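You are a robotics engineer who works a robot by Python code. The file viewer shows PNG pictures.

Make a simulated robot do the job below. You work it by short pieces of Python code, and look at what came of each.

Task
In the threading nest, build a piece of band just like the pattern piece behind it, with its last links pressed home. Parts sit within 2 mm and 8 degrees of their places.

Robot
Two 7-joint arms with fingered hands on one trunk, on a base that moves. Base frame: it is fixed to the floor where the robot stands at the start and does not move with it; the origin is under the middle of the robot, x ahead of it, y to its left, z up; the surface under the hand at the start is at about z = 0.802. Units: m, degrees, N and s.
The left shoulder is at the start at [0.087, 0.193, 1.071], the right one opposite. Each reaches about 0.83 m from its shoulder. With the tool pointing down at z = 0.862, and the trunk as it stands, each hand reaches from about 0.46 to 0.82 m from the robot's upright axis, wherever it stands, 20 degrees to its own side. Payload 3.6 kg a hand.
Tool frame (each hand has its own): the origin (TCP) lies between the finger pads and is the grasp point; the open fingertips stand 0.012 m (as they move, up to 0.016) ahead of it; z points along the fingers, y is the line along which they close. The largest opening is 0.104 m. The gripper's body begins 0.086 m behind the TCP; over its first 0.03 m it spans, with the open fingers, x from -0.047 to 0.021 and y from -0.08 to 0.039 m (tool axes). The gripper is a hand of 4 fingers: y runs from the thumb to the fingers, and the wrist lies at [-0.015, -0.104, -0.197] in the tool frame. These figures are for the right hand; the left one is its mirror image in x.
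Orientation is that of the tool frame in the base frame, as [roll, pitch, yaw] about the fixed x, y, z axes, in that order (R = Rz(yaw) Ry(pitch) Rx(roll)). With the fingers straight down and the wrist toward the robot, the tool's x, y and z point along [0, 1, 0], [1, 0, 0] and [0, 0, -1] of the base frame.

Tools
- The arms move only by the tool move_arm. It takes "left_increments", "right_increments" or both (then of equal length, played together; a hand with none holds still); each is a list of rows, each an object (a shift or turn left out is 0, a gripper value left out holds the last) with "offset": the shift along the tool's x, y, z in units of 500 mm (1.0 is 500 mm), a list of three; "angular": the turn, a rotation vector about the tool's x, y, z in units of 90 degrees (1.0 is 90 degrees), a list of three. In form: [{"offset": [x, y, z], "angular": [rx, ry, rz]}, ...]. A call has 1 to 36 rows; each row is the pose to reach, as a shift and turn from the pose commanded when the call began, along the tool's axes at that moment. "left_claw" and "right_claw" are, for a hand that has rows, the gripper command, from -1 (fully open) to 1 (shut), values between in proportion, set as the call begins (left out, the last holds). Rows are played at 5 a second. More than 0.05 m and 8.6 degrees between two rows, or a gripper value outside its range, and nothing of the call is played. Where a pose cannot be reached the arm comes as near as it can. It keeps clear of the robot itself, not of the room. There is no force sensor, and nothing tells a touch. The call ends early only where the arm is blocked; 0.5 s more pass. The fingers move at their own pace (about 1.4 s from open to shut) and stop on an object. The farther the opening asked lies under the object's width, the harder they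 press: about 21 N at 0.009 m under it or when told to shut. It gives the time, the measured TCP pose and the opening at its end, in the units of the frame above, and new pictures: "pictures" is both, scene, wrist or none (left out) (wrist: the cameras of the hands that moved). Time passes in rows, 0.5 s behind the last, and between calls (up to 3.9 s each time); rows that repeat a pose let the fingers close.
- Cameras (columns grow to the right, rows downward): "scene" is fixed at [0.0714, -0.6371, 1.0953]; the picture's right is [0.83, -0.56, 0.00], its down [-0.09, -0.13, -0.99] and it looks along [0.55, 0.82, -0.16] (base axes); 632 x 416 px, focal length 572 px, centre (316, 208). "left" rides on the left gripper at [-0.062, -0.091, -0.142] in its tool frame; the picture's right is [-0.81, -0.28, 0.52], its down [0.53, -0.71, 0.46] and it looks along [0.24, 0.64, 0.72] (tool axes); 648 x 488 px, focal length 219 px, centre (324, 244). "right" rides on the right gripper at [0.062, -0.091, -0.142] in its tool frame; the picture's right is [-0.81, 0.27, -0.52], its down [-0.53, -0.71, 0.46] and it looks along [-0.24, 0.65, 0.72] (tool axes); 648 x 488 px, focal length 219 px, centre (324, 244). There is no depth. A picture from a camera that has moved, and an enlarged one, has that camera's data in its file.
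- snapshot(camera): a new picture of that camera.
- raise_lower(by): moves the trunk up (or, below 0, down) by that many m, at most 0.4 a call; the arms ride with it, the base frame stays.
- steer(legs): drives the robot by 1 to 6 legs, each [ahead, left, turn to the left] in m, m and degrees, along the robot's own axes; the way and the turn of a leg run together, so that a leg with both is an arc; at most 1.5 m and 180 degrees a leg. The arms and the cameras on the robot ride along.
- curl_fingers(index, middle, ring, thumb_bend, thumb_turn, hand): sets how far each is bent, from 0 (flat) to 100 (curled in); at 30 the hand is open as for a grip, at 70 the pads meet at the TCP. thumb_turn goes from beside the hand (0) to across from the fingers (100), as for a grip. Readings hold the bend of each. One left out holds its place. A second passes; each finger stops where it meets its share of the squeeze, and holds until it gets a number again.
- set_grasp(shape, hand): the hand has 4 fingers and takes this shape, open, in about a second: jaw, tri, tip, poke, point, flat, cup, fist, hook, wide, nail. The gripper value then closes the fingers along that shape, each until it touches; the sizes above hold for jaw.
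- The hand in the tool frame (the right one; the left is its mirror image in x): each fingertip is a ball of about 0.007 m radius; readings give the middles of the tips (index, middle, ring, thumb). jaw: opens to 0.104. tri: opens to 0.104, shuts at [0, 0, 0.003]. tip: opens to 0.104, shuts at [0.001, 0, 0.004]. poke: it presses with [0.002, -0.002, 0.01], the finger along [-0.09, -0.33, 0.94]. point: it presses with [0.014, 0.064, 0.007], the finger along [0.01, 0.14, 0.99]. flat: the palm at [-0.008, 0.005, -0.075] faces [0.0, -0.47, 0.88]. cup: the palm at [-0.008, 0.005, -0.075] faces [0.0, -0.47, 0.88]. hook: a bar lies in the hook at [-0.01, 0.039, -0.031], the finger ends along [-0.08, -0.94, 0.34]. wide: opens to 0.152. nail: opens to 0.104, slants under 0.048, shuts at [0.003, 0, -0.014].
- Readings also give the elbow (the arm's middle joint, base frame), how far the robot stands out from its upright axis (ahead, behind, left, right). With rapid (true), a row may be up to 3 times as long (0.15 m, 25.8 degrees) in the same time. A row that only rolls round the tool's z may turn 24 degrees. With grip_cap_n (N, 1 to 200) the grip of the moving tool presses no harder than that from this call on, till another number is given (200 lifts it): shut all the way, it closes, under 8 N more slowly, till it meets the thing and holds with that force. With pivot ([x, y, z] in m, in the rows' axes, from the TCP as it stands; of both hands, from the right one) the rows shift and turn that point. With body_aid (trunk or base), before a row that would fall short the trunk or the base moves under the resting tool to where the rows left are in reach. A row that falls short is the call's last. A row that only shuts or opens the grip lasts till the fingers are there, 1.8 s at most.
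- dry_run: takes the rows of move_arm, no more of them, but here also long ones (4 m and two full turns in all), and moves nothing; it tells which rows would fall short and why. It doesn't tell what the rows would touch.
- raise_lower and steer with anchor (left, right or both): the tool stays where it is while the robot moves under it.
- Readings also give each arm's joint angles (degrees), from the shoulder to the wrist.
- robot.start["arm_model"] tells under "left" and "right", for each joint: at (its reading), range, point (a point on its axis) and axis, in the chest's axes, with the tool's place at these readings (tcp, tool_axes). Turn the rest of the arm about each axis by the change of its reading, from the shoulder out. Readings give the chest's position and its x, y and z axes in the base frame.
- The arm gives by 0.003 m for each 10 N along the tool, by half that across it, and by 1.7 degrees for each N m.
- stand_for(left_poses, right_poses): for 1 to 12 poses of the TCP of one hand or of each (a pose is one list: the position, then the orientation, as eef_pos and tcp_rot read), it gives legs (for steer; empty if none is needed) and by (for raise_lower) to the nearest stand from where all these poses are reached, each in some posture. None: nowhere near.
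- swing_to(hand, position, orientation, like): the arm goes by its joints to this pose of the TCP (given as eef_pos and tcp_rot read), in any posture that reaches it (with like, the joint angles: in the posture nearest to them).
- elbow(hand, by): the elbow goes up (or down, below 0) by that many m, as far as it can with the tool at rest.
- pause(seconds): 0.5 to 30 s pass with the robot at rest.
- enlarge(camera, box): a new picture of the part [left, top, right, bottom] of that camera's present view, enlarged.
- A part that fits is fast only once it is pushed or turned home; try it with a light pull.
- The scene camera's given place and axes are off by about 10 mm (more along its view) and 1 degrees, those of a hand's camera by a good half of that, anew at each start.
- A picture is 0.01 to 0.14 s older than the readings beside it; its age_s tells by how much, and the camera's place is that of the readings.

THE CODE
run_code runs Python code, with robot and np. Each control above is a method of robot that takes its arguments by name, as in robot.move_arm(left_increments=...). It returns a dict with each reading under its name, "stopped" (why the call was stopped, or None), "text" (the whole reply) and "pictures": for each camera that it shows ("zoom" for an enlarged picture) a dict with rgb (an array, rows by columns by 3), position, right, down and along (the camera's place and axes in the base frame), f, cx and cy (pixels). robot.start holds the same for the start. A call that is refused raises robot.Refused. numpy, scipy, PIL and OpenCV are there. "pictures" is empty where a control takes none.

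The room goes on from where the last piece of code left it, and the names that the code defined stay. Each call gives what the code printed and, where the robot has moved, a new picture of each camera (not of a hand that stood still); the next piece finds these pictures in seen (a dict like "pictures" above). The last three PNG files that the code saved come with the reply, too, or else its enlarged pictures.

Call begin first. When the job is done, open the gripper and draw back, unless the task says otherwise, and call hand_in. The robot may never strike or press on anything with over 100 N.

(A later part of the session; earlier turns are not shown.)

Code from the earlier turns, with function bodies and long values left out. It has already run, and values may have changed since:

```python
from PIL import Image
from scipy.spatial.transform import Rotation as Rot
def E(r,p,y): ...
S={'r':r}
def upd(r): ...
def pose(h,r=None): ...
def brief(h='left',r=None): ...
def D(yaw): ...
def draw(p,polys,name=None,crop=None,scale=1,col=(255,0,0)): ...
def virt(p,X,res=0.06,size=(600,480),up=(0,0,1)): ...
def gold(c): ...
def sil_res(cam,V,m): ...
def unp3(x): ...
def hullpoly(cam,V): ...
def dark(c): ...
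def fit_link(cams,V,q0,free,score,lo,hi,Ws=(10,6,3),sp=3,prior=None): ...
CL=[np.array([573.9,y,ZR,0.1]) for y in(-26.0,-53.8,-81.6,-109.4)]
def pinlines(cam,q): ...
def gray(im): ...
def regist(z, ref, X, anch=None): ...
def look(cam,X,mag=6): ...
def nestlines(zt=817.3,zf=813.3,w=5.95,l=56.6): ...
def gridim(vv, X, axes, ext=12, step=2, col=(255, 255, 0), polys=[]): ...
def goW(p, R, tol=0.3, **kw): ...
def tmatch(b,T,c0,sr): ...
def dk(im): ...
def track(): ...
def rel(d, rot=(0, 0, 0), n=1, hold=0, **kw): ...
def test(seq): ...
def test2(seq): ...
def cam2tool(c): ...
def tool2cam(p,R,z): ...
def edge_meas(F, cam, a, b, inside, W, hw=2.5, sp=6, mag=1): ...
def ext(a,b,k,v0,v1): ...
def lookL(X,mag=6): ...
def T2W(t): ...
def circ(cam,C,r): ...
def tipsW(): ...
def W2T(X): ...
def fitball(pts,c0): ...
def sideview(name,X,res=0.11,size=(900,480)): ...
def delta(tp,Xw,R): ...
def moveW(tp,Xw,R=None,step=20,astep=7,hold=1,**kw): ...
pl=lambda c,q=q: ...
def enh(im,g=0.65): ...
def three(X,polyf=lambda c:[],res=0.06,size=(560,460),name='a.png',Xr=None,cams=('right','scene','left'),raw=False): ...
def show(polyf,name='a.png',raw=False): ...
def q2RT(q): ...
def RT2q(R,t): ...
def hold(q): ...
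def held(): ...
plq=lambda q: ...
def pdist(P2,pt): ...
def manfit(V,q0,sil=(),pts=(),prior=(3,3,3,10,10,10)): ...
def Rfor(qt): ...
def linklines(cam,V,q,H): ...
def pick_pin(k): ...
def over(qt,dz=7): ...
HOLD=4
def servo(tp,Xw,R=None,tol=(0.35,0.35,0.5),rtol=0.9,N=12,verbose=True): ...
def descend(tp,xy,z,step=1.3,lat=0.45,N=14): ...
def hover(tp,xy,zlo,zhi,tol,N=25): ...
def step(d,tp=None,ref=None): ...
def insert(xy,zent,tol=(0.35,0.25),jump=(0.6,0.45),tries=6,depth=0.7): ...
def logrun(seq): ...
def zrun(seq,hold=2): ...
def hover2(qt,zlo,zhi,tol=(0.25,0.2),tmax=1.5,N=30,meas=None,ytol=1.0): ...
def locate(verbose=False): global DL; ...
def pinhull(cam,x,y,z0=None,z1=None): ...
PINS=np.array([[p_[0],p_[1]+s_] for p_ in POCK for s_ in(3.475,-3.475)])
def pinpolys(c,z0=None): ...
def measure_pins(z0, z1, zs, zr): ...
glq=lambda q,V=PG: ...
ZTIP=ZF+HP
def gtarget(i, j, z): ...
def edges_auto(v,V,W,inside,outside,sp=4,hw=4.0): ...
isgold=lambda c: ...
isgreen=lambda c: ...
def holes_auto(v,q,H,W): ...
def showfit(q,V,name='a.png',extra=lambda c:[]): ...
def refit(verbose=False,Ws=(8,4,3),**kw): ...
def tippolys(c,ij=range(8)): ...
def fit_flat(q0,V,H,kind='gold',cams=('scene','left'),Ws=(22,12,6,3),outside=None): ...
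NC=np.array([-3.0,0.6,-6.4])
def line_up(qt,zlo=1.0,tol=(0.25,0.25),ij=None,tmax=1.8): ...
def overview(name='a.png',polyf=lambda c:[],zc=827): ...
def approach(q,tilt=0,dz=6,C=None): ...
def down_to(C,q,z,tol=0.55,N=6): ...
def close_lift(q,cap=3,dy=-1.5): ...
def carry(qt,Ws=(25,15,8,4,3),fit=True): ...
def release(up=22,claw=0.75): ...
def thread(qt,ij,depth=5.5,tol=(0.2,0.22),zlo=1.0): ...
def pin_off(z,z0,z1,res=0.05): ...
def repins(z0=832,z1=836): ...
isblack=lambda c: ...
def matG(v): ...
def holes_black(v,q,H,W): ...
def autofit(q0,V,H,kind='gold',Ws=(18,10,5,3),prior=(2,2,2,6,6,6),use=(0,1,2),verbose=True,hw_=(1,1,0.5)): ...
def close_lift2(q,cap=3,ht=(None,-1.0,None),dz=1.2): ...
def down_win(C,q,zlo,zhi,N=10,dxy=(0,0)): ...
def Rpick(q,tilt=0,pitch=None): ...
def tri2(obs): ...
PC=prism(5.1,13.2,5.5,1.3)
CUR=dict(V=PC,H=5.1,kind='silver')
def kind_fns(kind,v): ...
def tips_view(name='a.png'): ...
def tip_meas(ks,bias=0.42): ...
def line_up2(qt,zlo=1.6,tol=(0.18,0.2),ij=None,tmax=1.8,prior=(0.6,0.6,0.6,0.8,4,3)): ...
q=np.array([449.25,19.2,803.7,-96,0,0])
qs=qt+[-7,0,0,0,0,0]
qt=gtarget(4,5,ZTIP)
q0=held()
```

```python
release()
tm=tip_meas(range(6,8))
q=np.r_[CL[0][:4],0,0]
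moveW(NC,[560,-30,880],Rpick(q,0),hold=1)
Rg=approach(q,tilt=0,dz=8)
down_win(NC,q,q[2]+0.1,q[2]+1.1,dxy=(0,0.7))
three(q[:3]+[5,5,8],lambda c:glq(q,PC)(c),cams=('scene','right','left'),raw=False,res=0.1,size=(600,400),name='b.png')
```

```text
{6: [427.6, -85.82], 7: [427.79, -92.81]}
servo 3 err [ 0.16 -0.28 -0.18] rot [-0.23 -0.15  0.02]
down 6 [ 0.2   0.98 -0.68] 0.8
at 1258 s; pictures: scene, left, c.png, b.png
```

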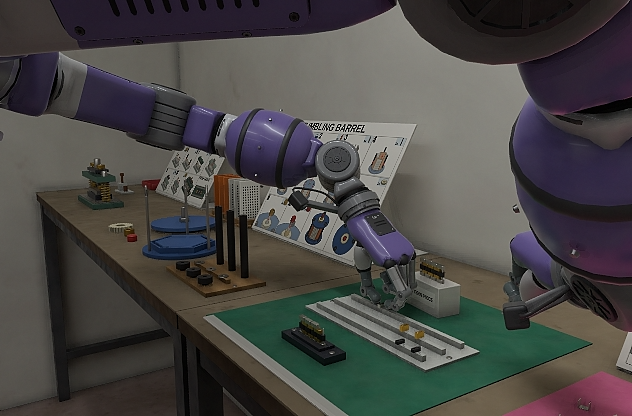

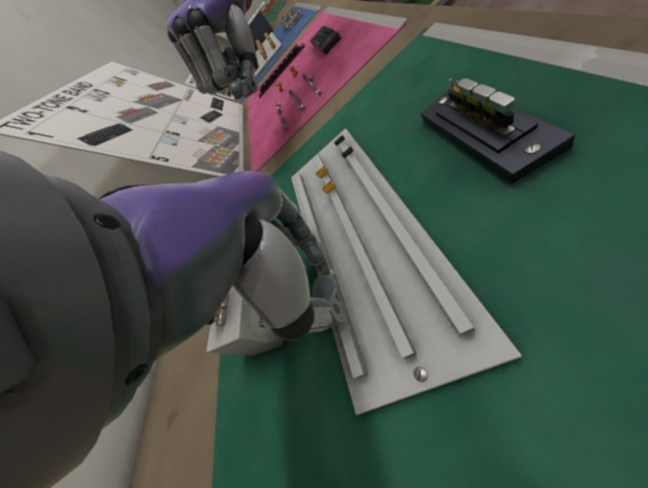

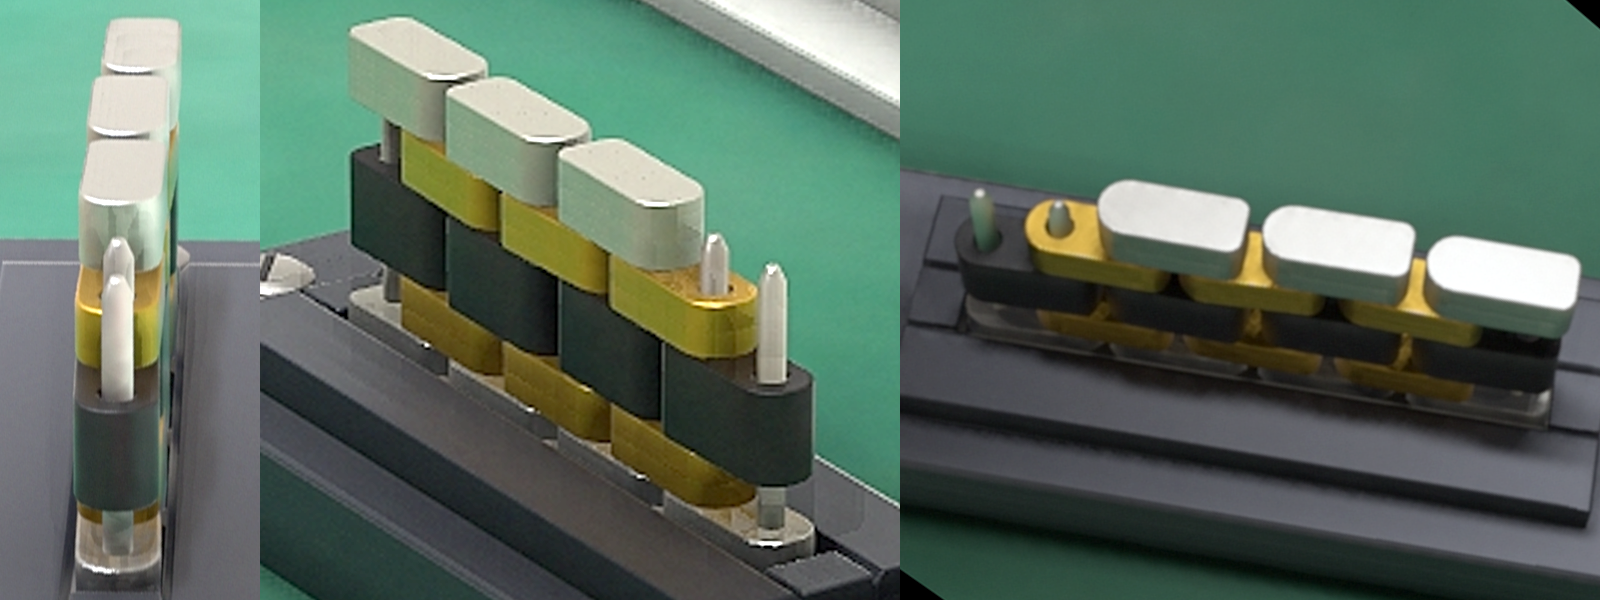

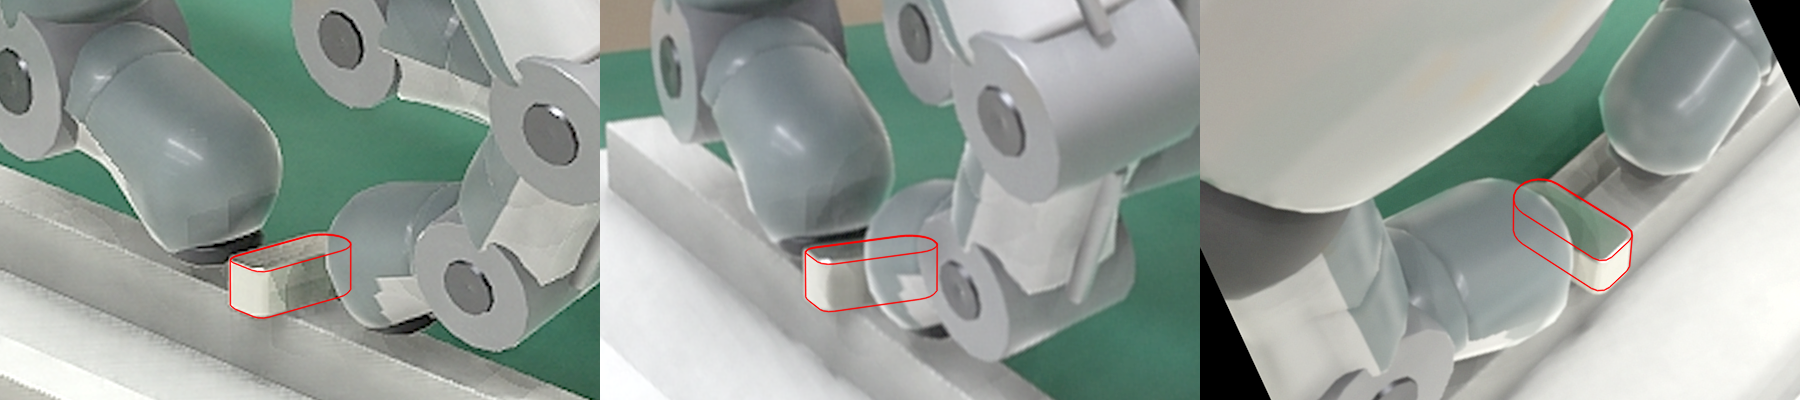

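```python
for k,p in tm.items():PINS[k]=p+[0.08,0]
close_lift2(q,cap=2.5,dz=1.3,ht=(None,-1.3,None))
S['hR']=S['hR']@E(0,-4,0)
qt=gtarget(6,7,ZTIP);qs=qt+[-7,0,0,0,0,0];carry(qs,Ws=(30,20,10,6,4,3))
```

```text
left t 1260.9 pos [0.5774, -0.0284, 0.8098] rot [179.8, -5.4, 2.1] w 0.0 tips [-0.0029, 0.0048, -0.012] [-0.0029, -0.0104, -0.0144] stop None
left t 1263.3 pos [0.5768, -0.0288, 0.8595] rot [179.8, -5.5, 2.1] w 0.0 tips [-0.0029, 0.0048, -0.012] [-0.0029, -0.0104, -0.0144] stop None
auto [420.05 -89.19 845.68 -87.99  -2.98   0.62] [74, 22, 6] 0 res 0.2 sd [0.02 0.05 0.03 0.38 0.7  0.23]
[-2.82 -1.02 -3.94]
at 1268 s; pictures: scene, left, b.png
```

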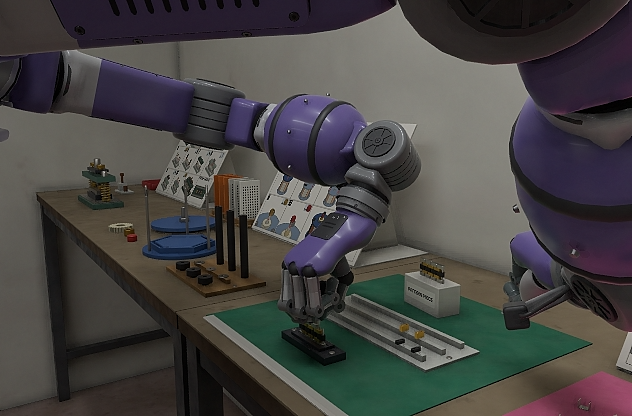

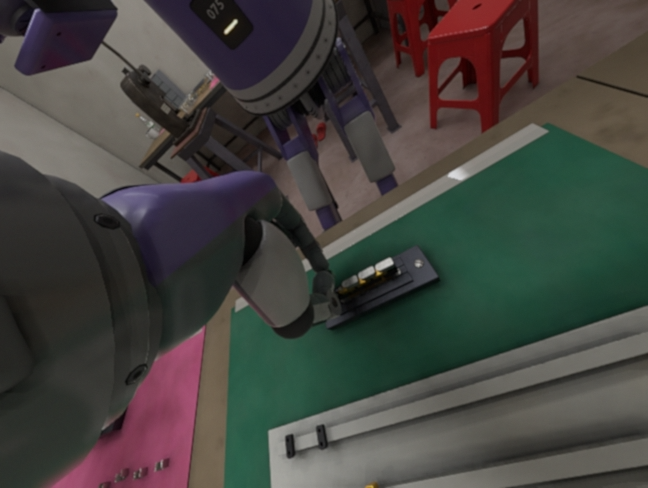

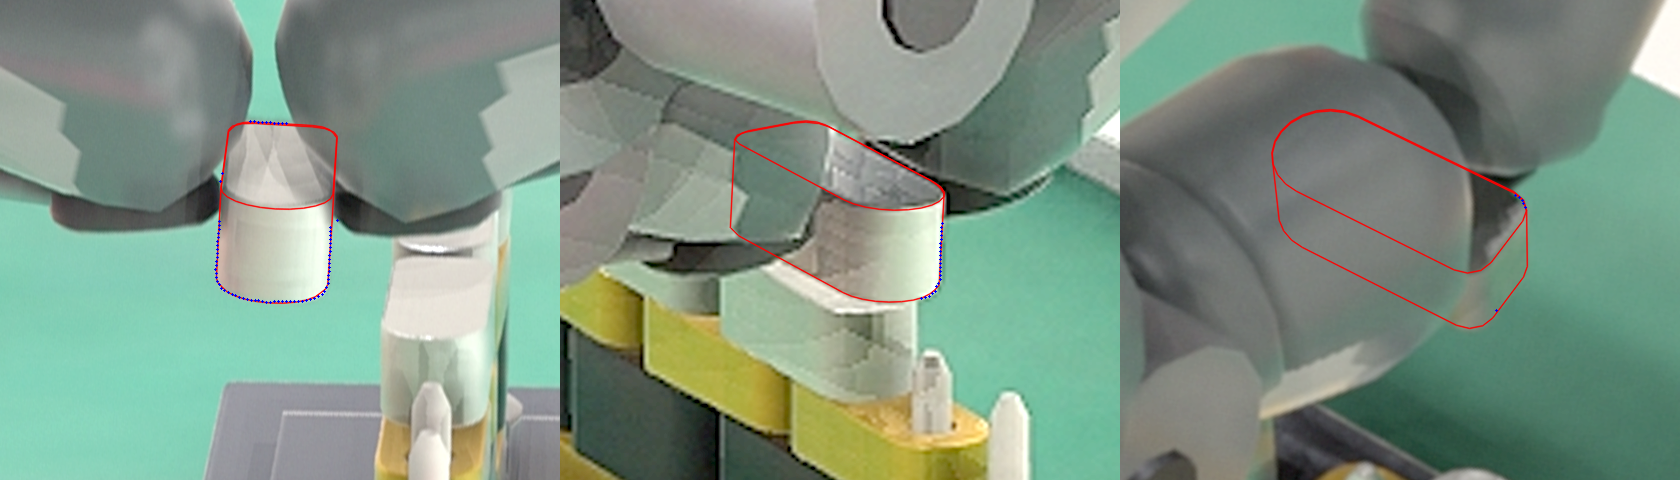

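```python
qt=gtarget(6,7,ZTIP);qt[4]=-1.2;print(qt)
line_up2(qt,zlo=1.8,ij=(6,7),prior=(0.6,0.6,0.6,1.2,6,3));print(S['fitsd'],held()-qt,S['ht'])
```

```text
[427.78 -89.32 837.9  -88.48  -1.2    0.  ]
auto [428.05 -89.44 843.71 -88.22  -1.23  -1.47] [18, 63, 4] 0 res 0.2 sd [0.06 0.06 0.05 0.73 0.93 0.61]
servo 2 err [ 0.14  0.13 -0.14] rot [-0.06  0.27  0.24]
auto [427.9  -89.03 841.82 -87.87  -2.79   0.55] [20, 59, 4] 0 res 0.14 sd [0.03 0.08 0.07 0.44 1.08 0.67]
hover 11 err [-0.14 -0.14  0.23] tilt [ 0.47 -0.2   0.63]
auto [427.6  -89.52 840.01 -88.4   -1.05   0.96] [14, 52, 0] 0 res 0.17 sd [0.08 0.07 0.12 0.91 1.1  1.36]
  off [-0.18 -0.2   2.11  0.08  0.15  0.96]
[0.08 0.07 0.12 0.91 1.1  1.36] [-0.18 -0.2   2.11  0.08  0.15  0.96] [-2.82 -0.94 -3.96]
at 1283 s; pictures: scene, left, b.png, a.png
```

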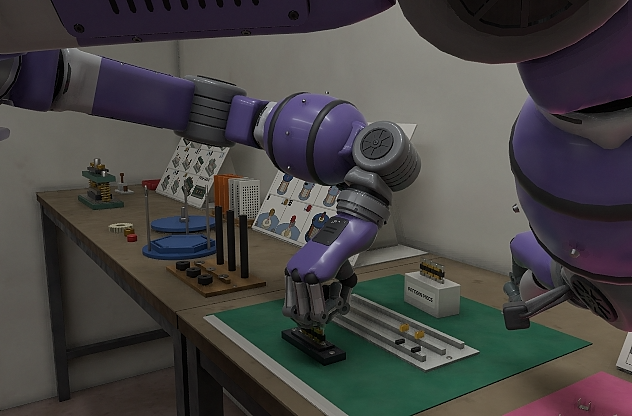

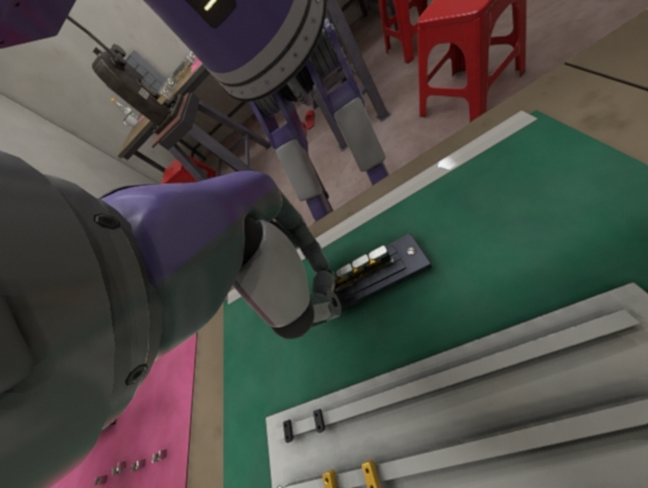

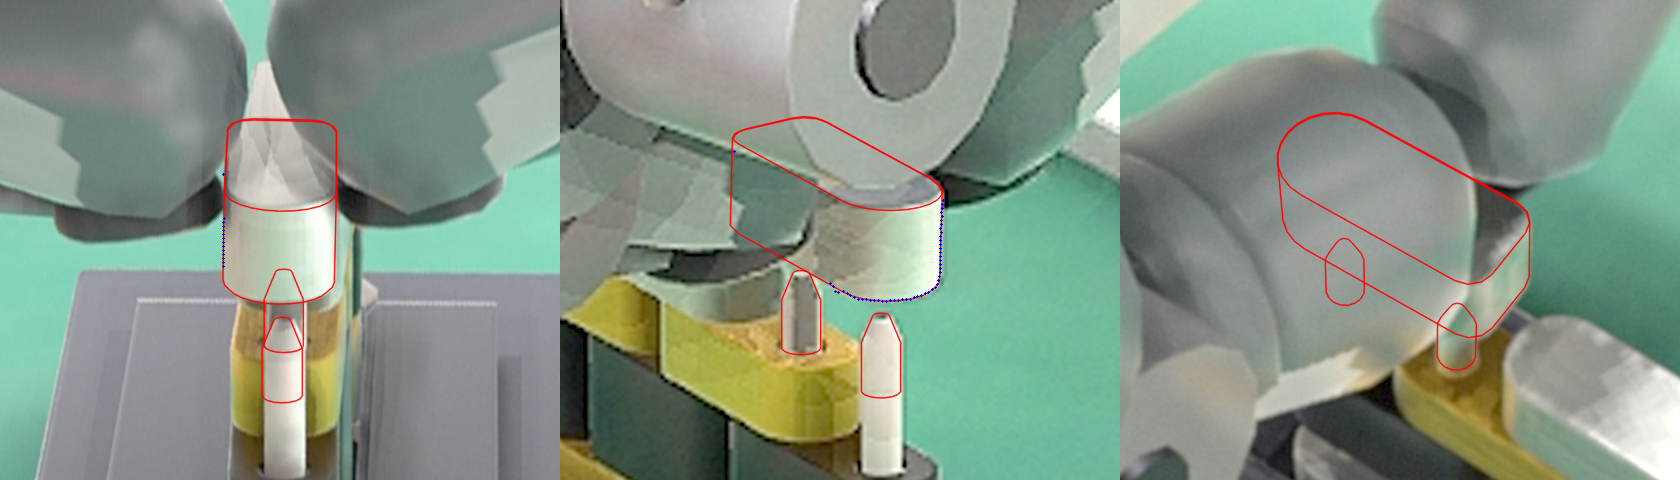

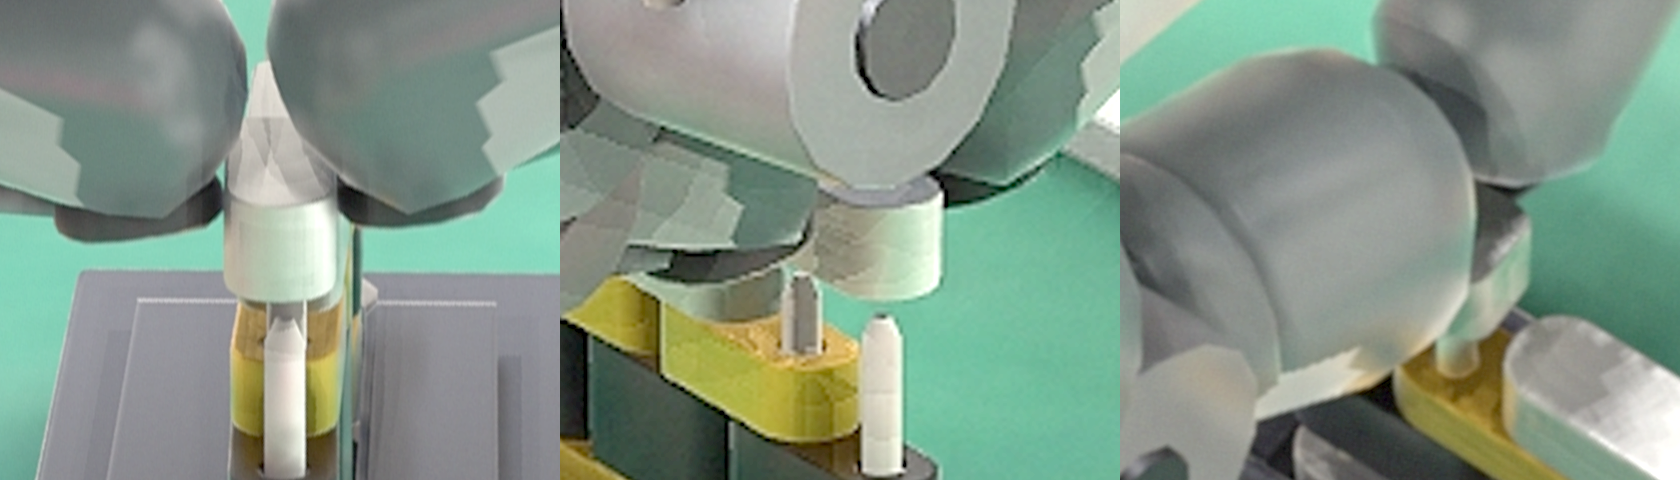

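```python
PINS[6:,0]+=0.1;qt=gtarget(6,7,ZTIP);qt[4]=-0.8
hover2(qt,qt[2]+1.7,qt[2]+2.8,tol=(0.17,0.17),tmax=1.8,N=6)
qh=refit(True,prior=(0.6,0.6,0.6,1.2,6,3));print(qh-qt);showfit(qh,PC,'b.png',extra=lambda c:tippolys(c,(6,7)))
if np.abs(qh[:2]-qt[:2]).max()<0.25 and np.abs(qh[3:]-qt[3:]).max()<2.3:
    step((0,0,-(qh[2]-qt[2]+3.0)));brief()
    q0=held();three(q0[:3]+[0,0,2],lambda c:glq(q0,CUR['V'])(c),res=0.05,size=(560,420),raw=True)
```

```text
hover 6 err [0.13 0.13 0.9 ] tilt [ 0.11 -0.41  0.06]
auto [428.01 -89.24 840.46 -88.33   0.69   0.22] [17, 56, 0] 0 res 0.11 sd [0.08 0.06 0.06 0.98 0.93 0.76]
[0.14 0.08 2.56 0.15 1.49 0.22]
[ 0.    0.   -5.56] -> [-0.5  -0.89 -2.46]
left t 1290.9 pos [0.4243, -0.0938, 0.8307] rot [-175.3, -1.1, -87.1] w 0.0 tips [-0.0029, 0.0048, -0.012] [-0.0027, -0.0104, -0.0152] stop None
at 1291 s; pictures: scene, left, b.png, a.png
```

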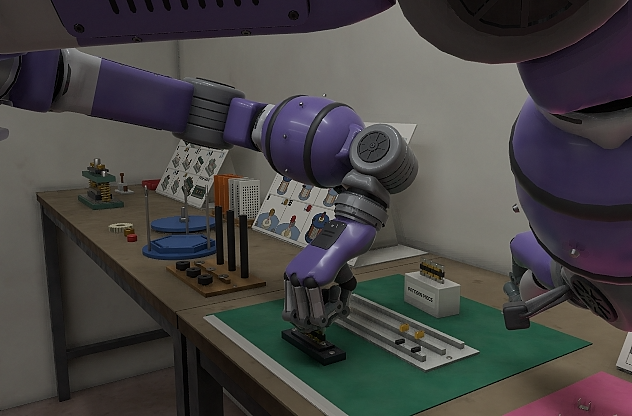

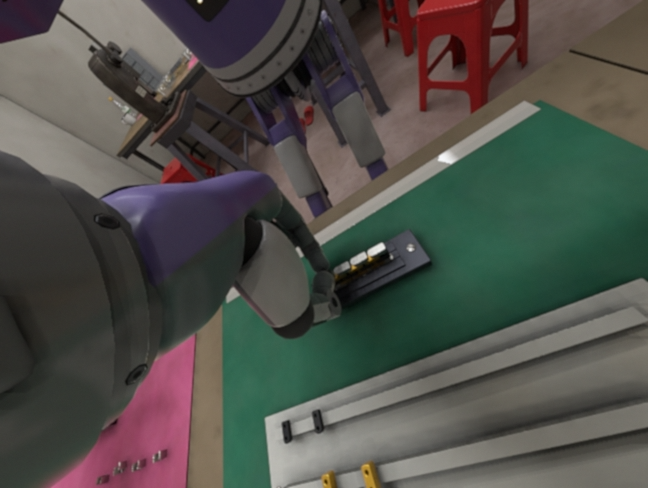

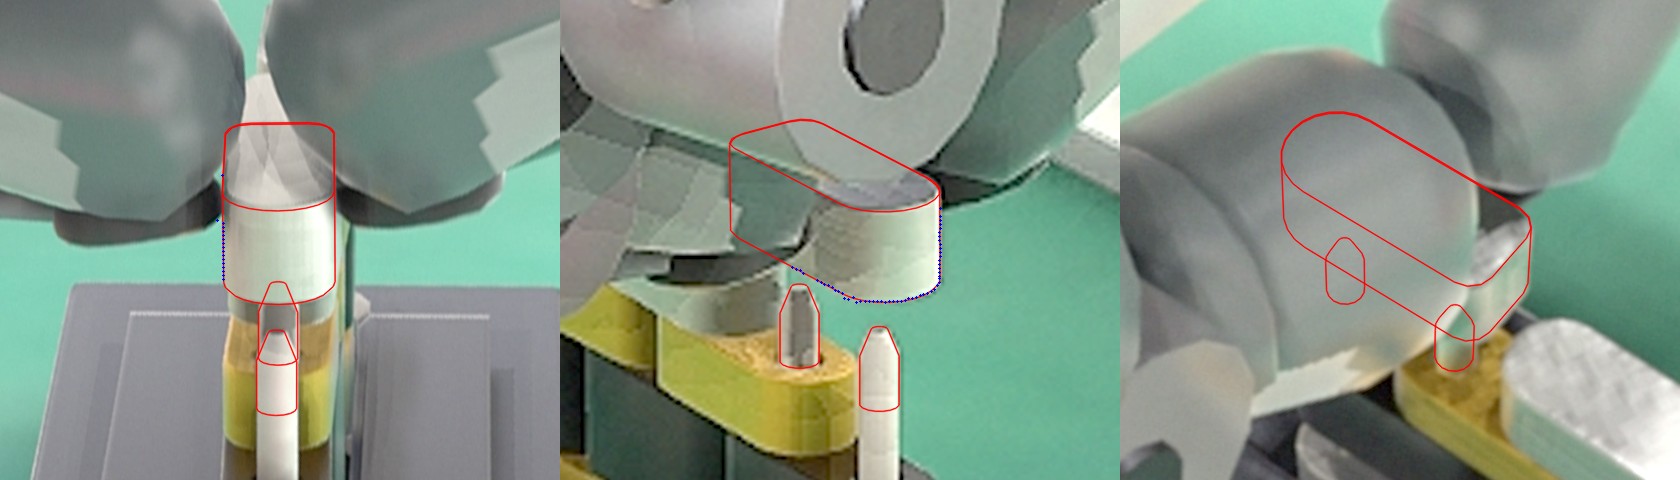

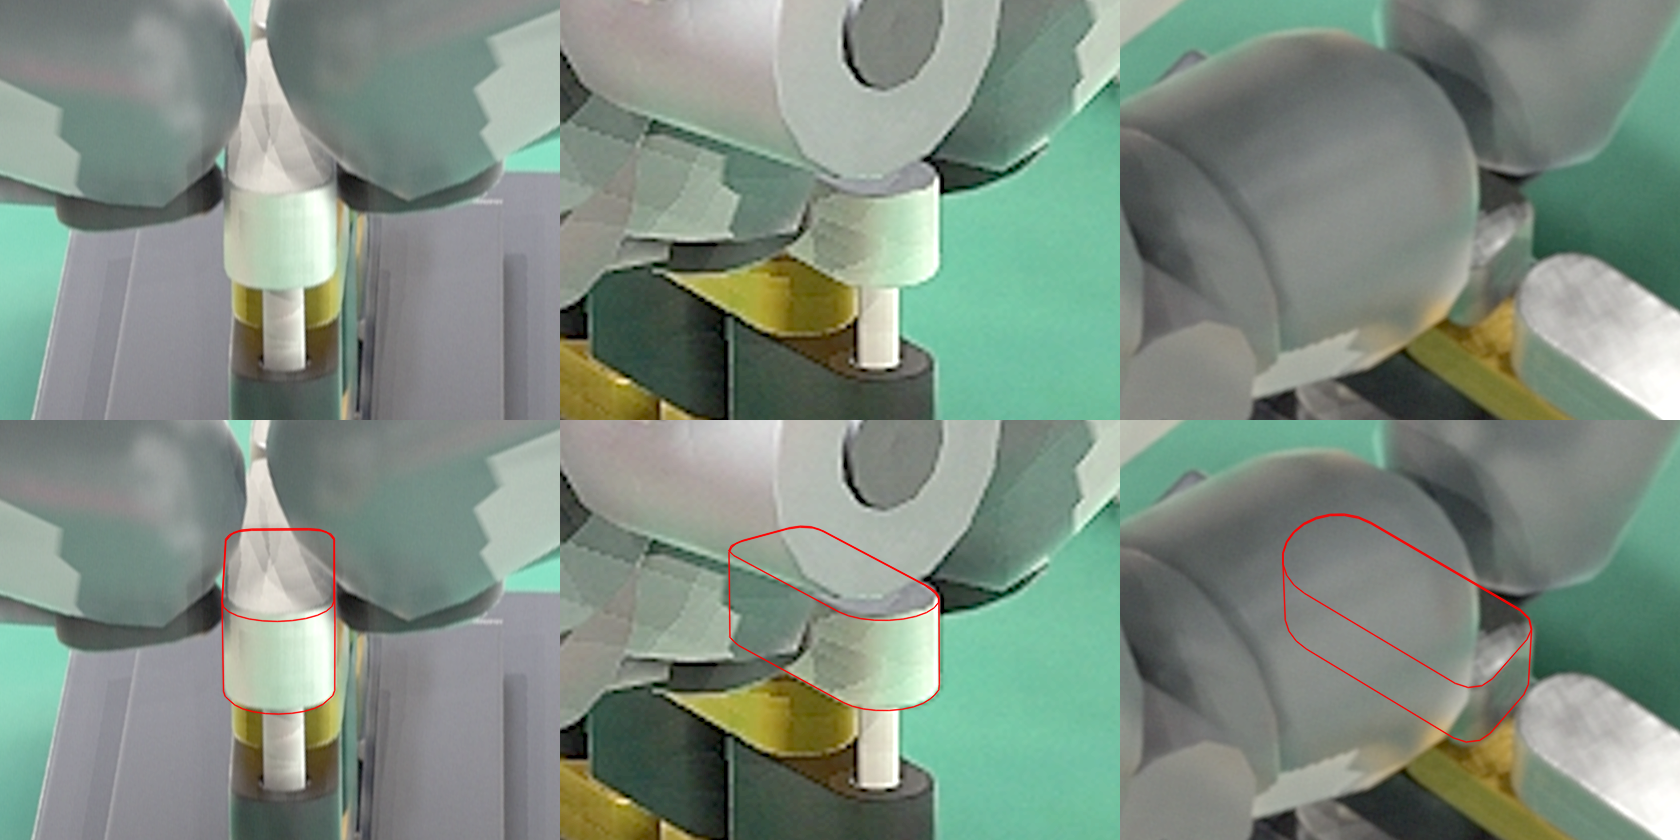

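```python
release()
def caps_fit(verbose=True):
    out=[]
    for k in range(4):
        qc=np.r_[(PINS[2*k]+PINS[2*k+1])/2,834.05,-90,0,0]
        three(qc[:3]+[0,0,2],res=0.04,size=(560,480),name=None)
        out.append(autofit(qc,PC,5.1,'silver',Ws=(12,6,3),prior=(0.5,0.5,1,2,2,2),hw_=(1,1,0.0),verbose=verbose))
    return np.array(out)
CF0=caps_fit();OV0=S['ov']
```

```text
auto [428.13 -47.16 834.06 -90.7    0.41  -0.31] [94, 88, 4] 0 res 0.36 sd [0.02 0.05 0.02 0.17 0.33 0.26]
auto [427.36 -61.32 834.22 -90.3   -4.01  -0.51] [49, 56, 10] 0 res 0.29 sd [0.04 0.06 0.02 0.24 0.55 0.26]
auto [428.1  -75.87 833.99 -90.74   3.99  -0.17] [39, 59, 1] 0 res 0.32 sd [0.04 0.06 0.02 0.28 0.66 0.3 ]
auto [427.77 -89.69 834.13 -89.57   0.13   0.28] [12, 94, 5] 0 res 0.14 sd [0.06 0.09 0.04 0.4  0.62 0.23]
at 1296 s; pictures: scene, left, c.png
```

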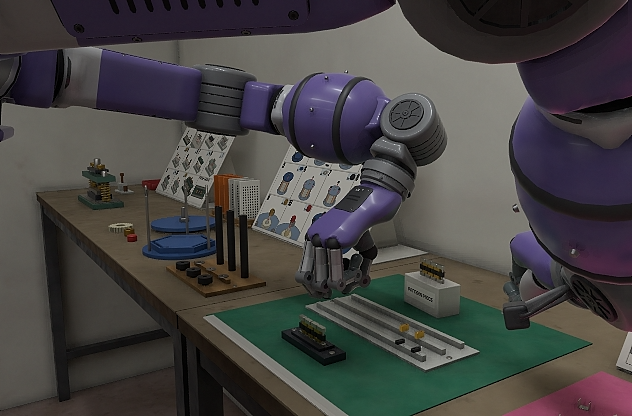

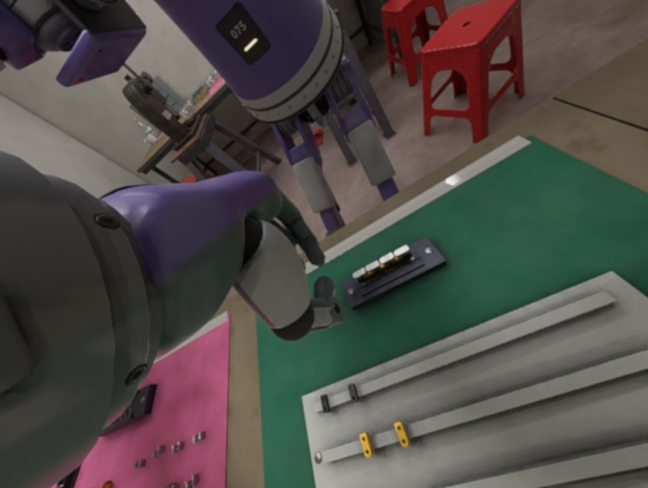

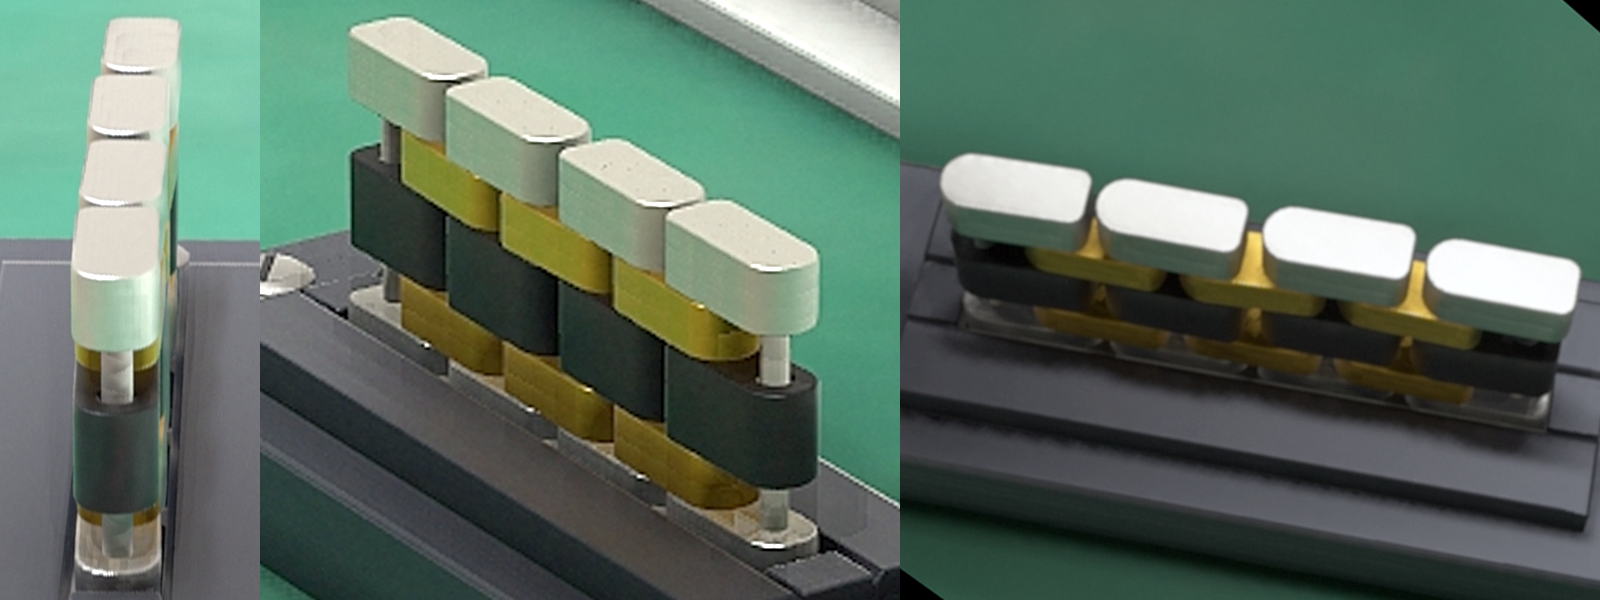

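```python
moveW(NC,[450,-80,900],D(-88),hold=1)
r=upd(robot.set_grasp(shape='poke',hand='left'));r=upd(robot.pause(seconds=2));locate()
print(r['left_fingertips'],{k:v for k,v in r.items() if 'left' in k and ('bend' in k or 'finger' in k or 'curl' in k)})
PP=np.array([-2,-2,10.])
moveW(PP,[428,-68,865],D(-88),hold=HOLD)
X=T2W([0,10,-35]);zr=look('right',X,mag=3);v=virt(zr,X*1e-3,0.16,(800,800))
ax=[np.array([T2W(PP),T2W(PP+[0,0,-100])]),np.array([T2W(PP),T2W(PP-100*np.array([0.09,-0.33,0.94]))])]
zs=look('scene',X,mag=3);v2=virt(zs,X*1e-3,0.16,(800,800))
Image.fromarray(np.hstack([draw(dict(w,rgb=enh(w['rgb'])),[a for a in ax]) for w in(v,v2)])).save('a.png')
```

```text
[[-0.0025, 0.0012, 0.0034], [0.0085, -0.0038, -0.0472], [0.0253, -0.0074, -0.0551], [-0.0055, -0.0026, -0.0412]] {'left_bend': [71.0, 93.0, 95.0, 100.0, 100.0], 'left_fingertips': [[-0.0025, 0.0012, 0.0034], [0.0085, -0.0038, -0.0472], [0.0253, -0.0074, -0.0551], [-0.0055, -0.0026, -0.0412]]}
at 1301 s; pictures: scene, left, a.png
```

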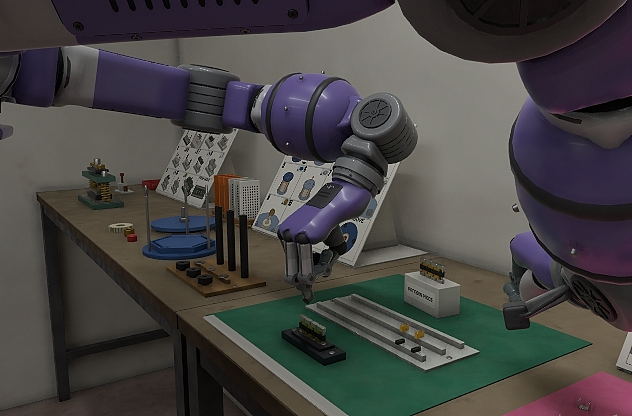

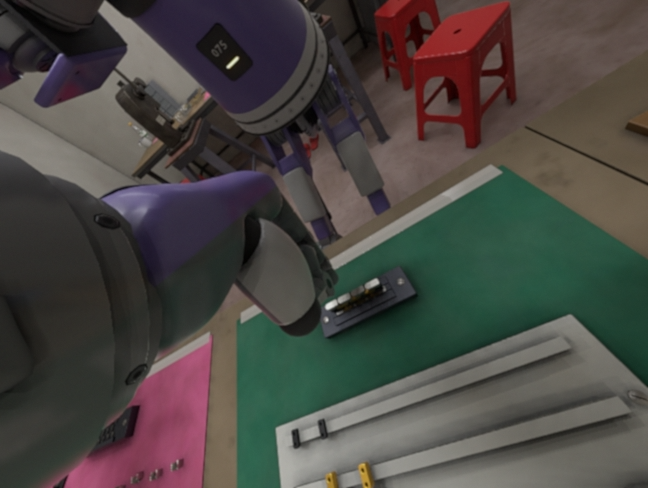

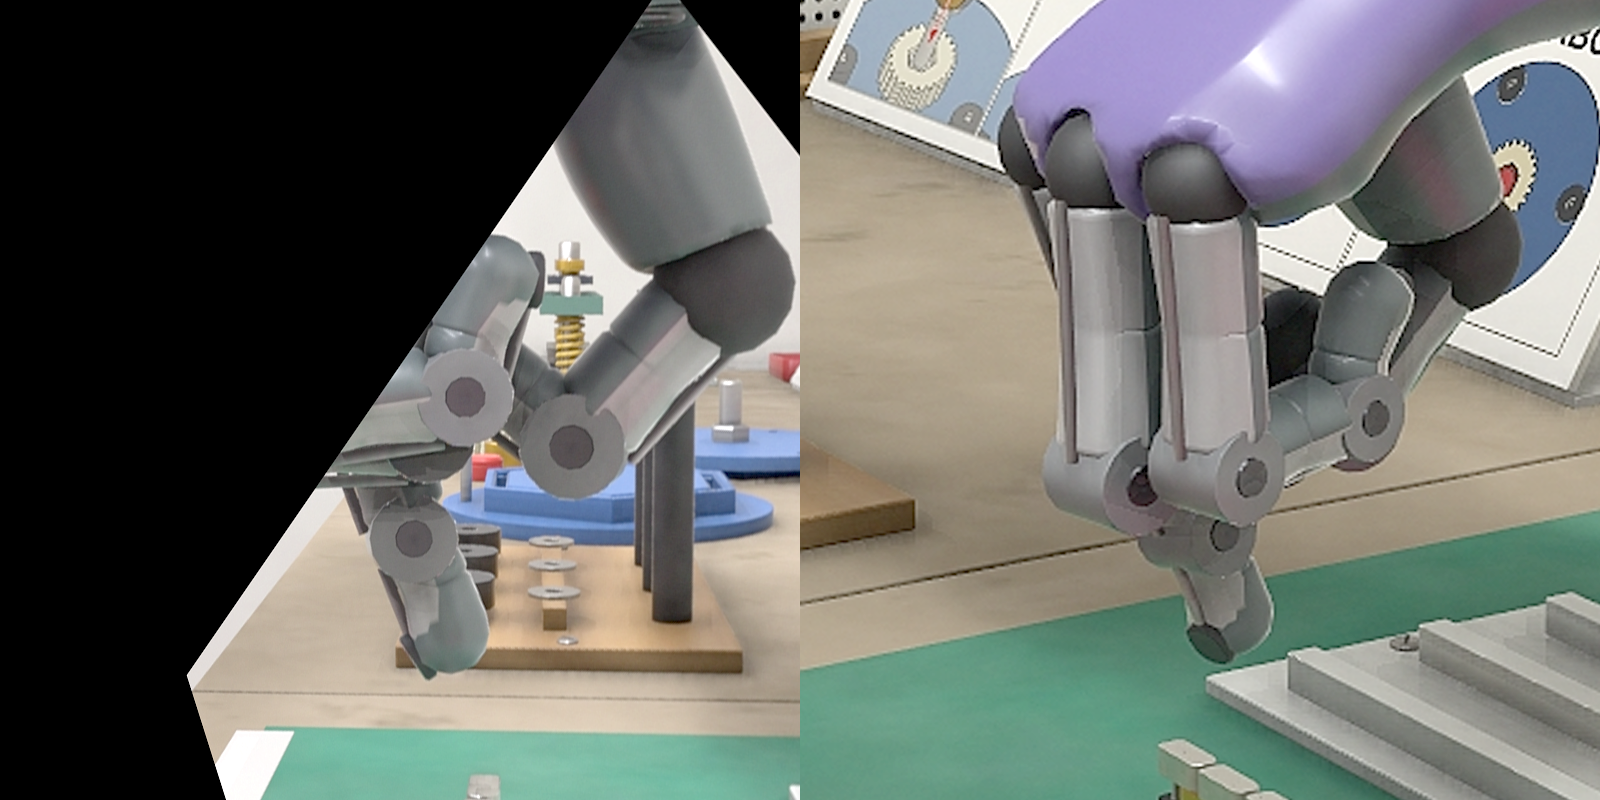

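```python
fd=np.array([0.09,-0.33,0.94]);fd/=np.linalg.norm(fd)
def Rpoke(yaw):
    R0=D(yaw);a=R0@fd;b=np.array([0,0,-1.]);ax=np.cross(a,b);return Rot.from_rotvec(ax/np.linalg.norm(ax)*np.arccos(a@b)).as_matrix()@R0
RP=Rpoke(0);FC=np.array([-2.6,0.3,3.4]);PP=FC+7*fd
moveW(PP,[435,-68,890],S['Rw'],hold=0)
d,rot=delta(PP,[428,-61,885],RP);print(d,rot)
R=pose('left')[1];n=14
rows=[{'offset':(R.T@d*1e-3/0.5*(i+1)/n).tolist(),'angular':(R.T@rot/90*(i+1)/n).tolist()} for i in range(n)]
print(robot.dry_run(left_increments=rows)['text'][:600])
```

```text
[-3.24  9.86 -4.58] [-11.42  18.93  87.43]
every row is in reach
left fingertips at the last pose, as now bent (base frame): [[0.425, -0.062, 0.892], [0.441, -0.041, 0.936], [0.457, -0.036, 0.942], [0.425, -0.044, 0.933]]
at 1302 s; pictures: scene, left
```

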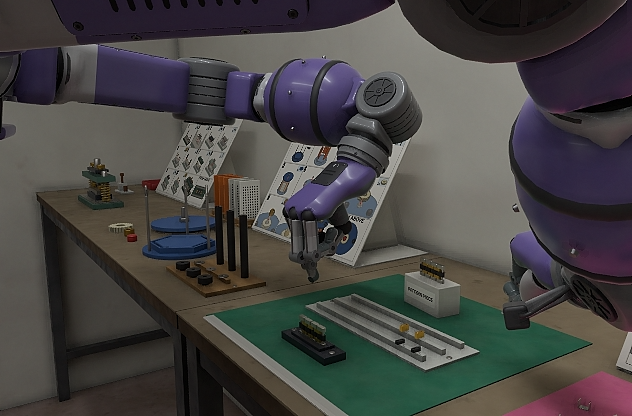

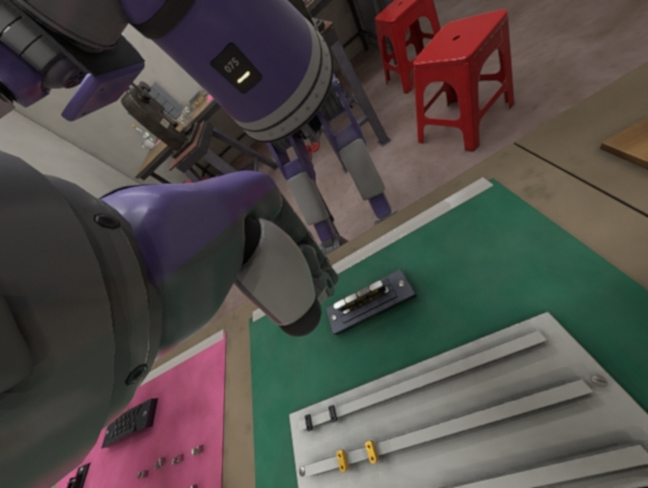

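```python
moveW(PP,[428,-61,885],RP,hold=1)
ZC=839.2
moveW(PP,[428,-61.3,ZC+12],RP,hold=HOLD,step=10);servo(PP,[427.9,-61.3,ZC+6],RP,tol=(0.7,0.9,0.8))
def ballpoly(c):
    X=T2W(FC);a=np.linspace(0,2*np.pi,40);return [(X+7*(np.cos(a)[:,None]*np.array(c['right'])+np.sin(a)[:,None]*np.array(c['down'])))*1e-3]
three([428,-61.3,ZC+5],ballpoly,res=0.08,size=(560,560));brief();print(T2W(FC),T2W(PP))
```

```text
servo 2 err [-0.45 -0.43  0.  ] rot [-0.06 -0.18 -0.02]
left t 1309.2 pos [0.4296, -0.0598, 0.8568] rot [160.6, 5.1, -0.8] w 0.0001 tips [-0.0025, 0.0012, 0.0034] [-0.0055, -0.0026, -0.0412] stop None
[427.43 -61.72 852.2 ] [427.45 -61.73 845.2 ]
at 1309 s; pictures: scene, left, a.png
```

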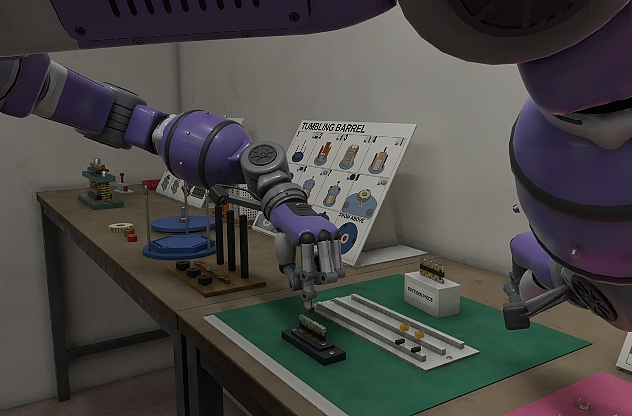

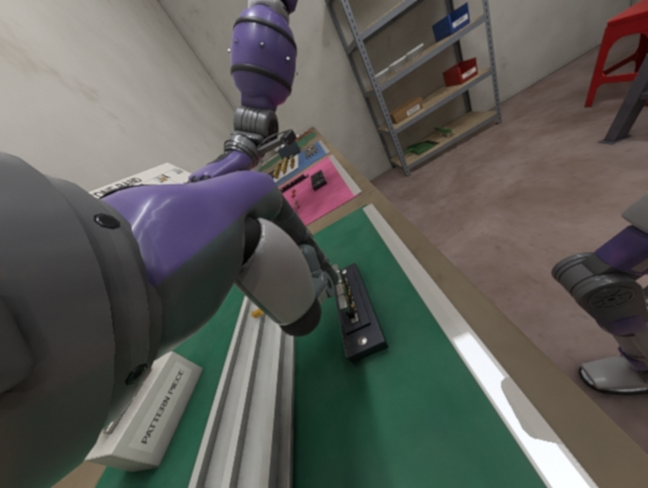

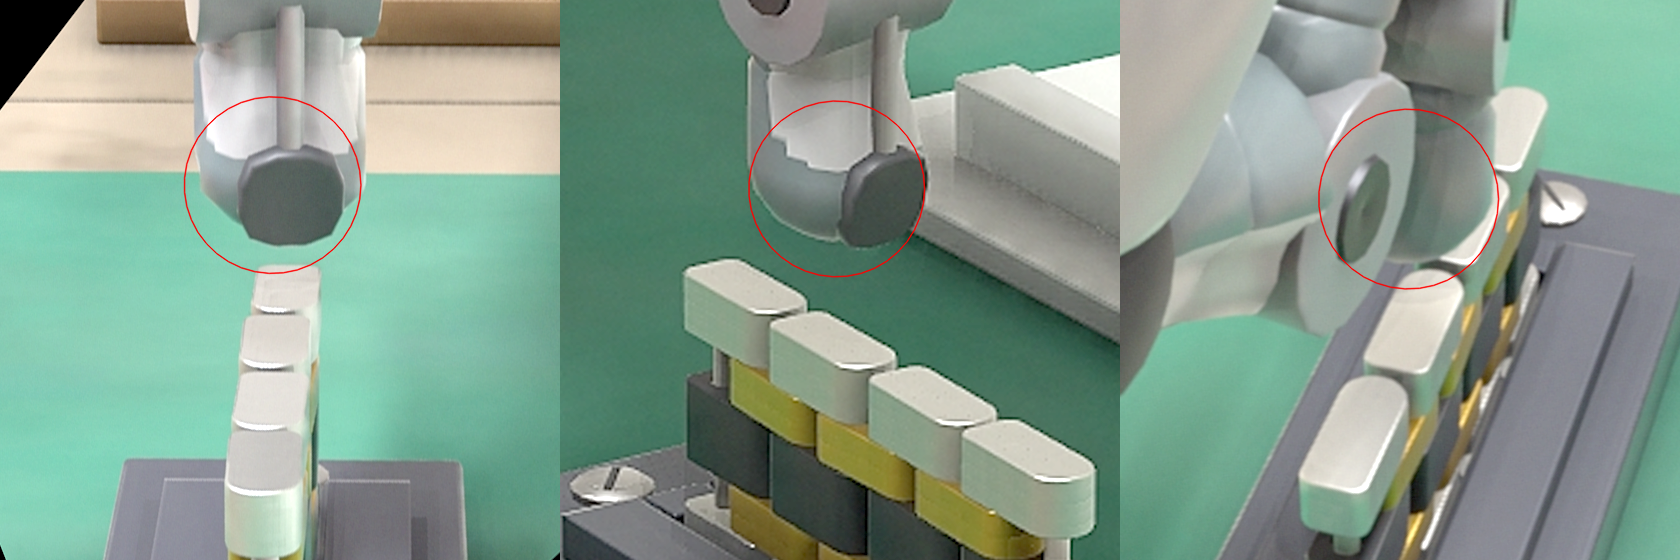

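```python
FC=W2T(T2W(FC)+[0.8,1.6,2.4]);PP=FC+6.6*fd;print(FC,PP)
def ballpoly(c):
    X=T2W(FC);a=np.linspace(0,2*np.pi,40);return [(X+6.6*(np.cos(a)[:,None]*np.array(c['right'])+np.sin(a)[:,None]*np.array(c['down'])))*1e-3]
CC=np.array([[428.1,-47.16],[427.65,-61.35],[427.8,-75.7],[427.8,-89.7]])
def pstart(k,dy=0.3):
    S['pt']=np.r_[CC[k]+[0,dy],ZC]
    if np.linalg.norm(T2W(PP)[:2]-S['pt'][:2])>3:moveW(PP,S['pt']+[0,0,7],RP,hold=HOLD,step=8)
    servo(PP,S['pt']+[0,0,1.6],RP,tol=(0.45,0.7,0.7))
    S['cmd']=T2W(PP).copy();S['R0']=S['Rw'].copy();S['p0']=pose('left')[0].copy();S['w0']=S['pw'].copy()
def pstep(d):
    r=rel(d,hold=HOLD);locate();S['cmd']=S['cmd']+d;P_=T2W(PP);e=S['Rw'].T@(P_-S['cmd']);F=S['Rw']@(e/np.array([0.15,0.15,0.3]))
    print('cmd',np.round(S['cmd']-S['pt'],2),'tip',np.round(P_-S['pt'],2),'F',np.round(F,1),'rot',np.round(np.degrees(Rot.from_matrix(S['Rw']@S['R0'].T).as_rotvec()),2),'finger',r['left_fingertips'][0],r['left_bend'][0],r['stopped'])
def pview(name='a.png'):
    three(S['pt']+[0,0,-6],ballpoly,res=0.08,size=(560,560),name=name)
pstart(1);pview('b.png')
pstep(np.array([0,0,-2.]));pstep(np.array([0,-0.3,-2.]));pview()
```

```text
[-2.04 -0.4   0.55] [-1.44 -2.58  6.75]
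servo 4 err [-0.35 -0.13 -0.67] rot [-0.11 -0.01 -0.02]
cmd [-0.35 -0.13 -1.07] tip [-0.06  0.48 -0.26] F [1.6 2.9 2.3] rot [-0.04 -0.01 -0.01] finger [-0.0025, 0.0012, 0.0034] 71.0 None
cmd [-0.35 -0.43 -3.07] tip [ 0.83 -0.89 -0.92] F [ 7.2 -5.3  8.2] rot [-0.14 -0.04 -0.03] finger [-0.0016, -0.0001, 0.003] 71.0 None
at 1317 s; pictures: scene, left, b.png, a.png
```

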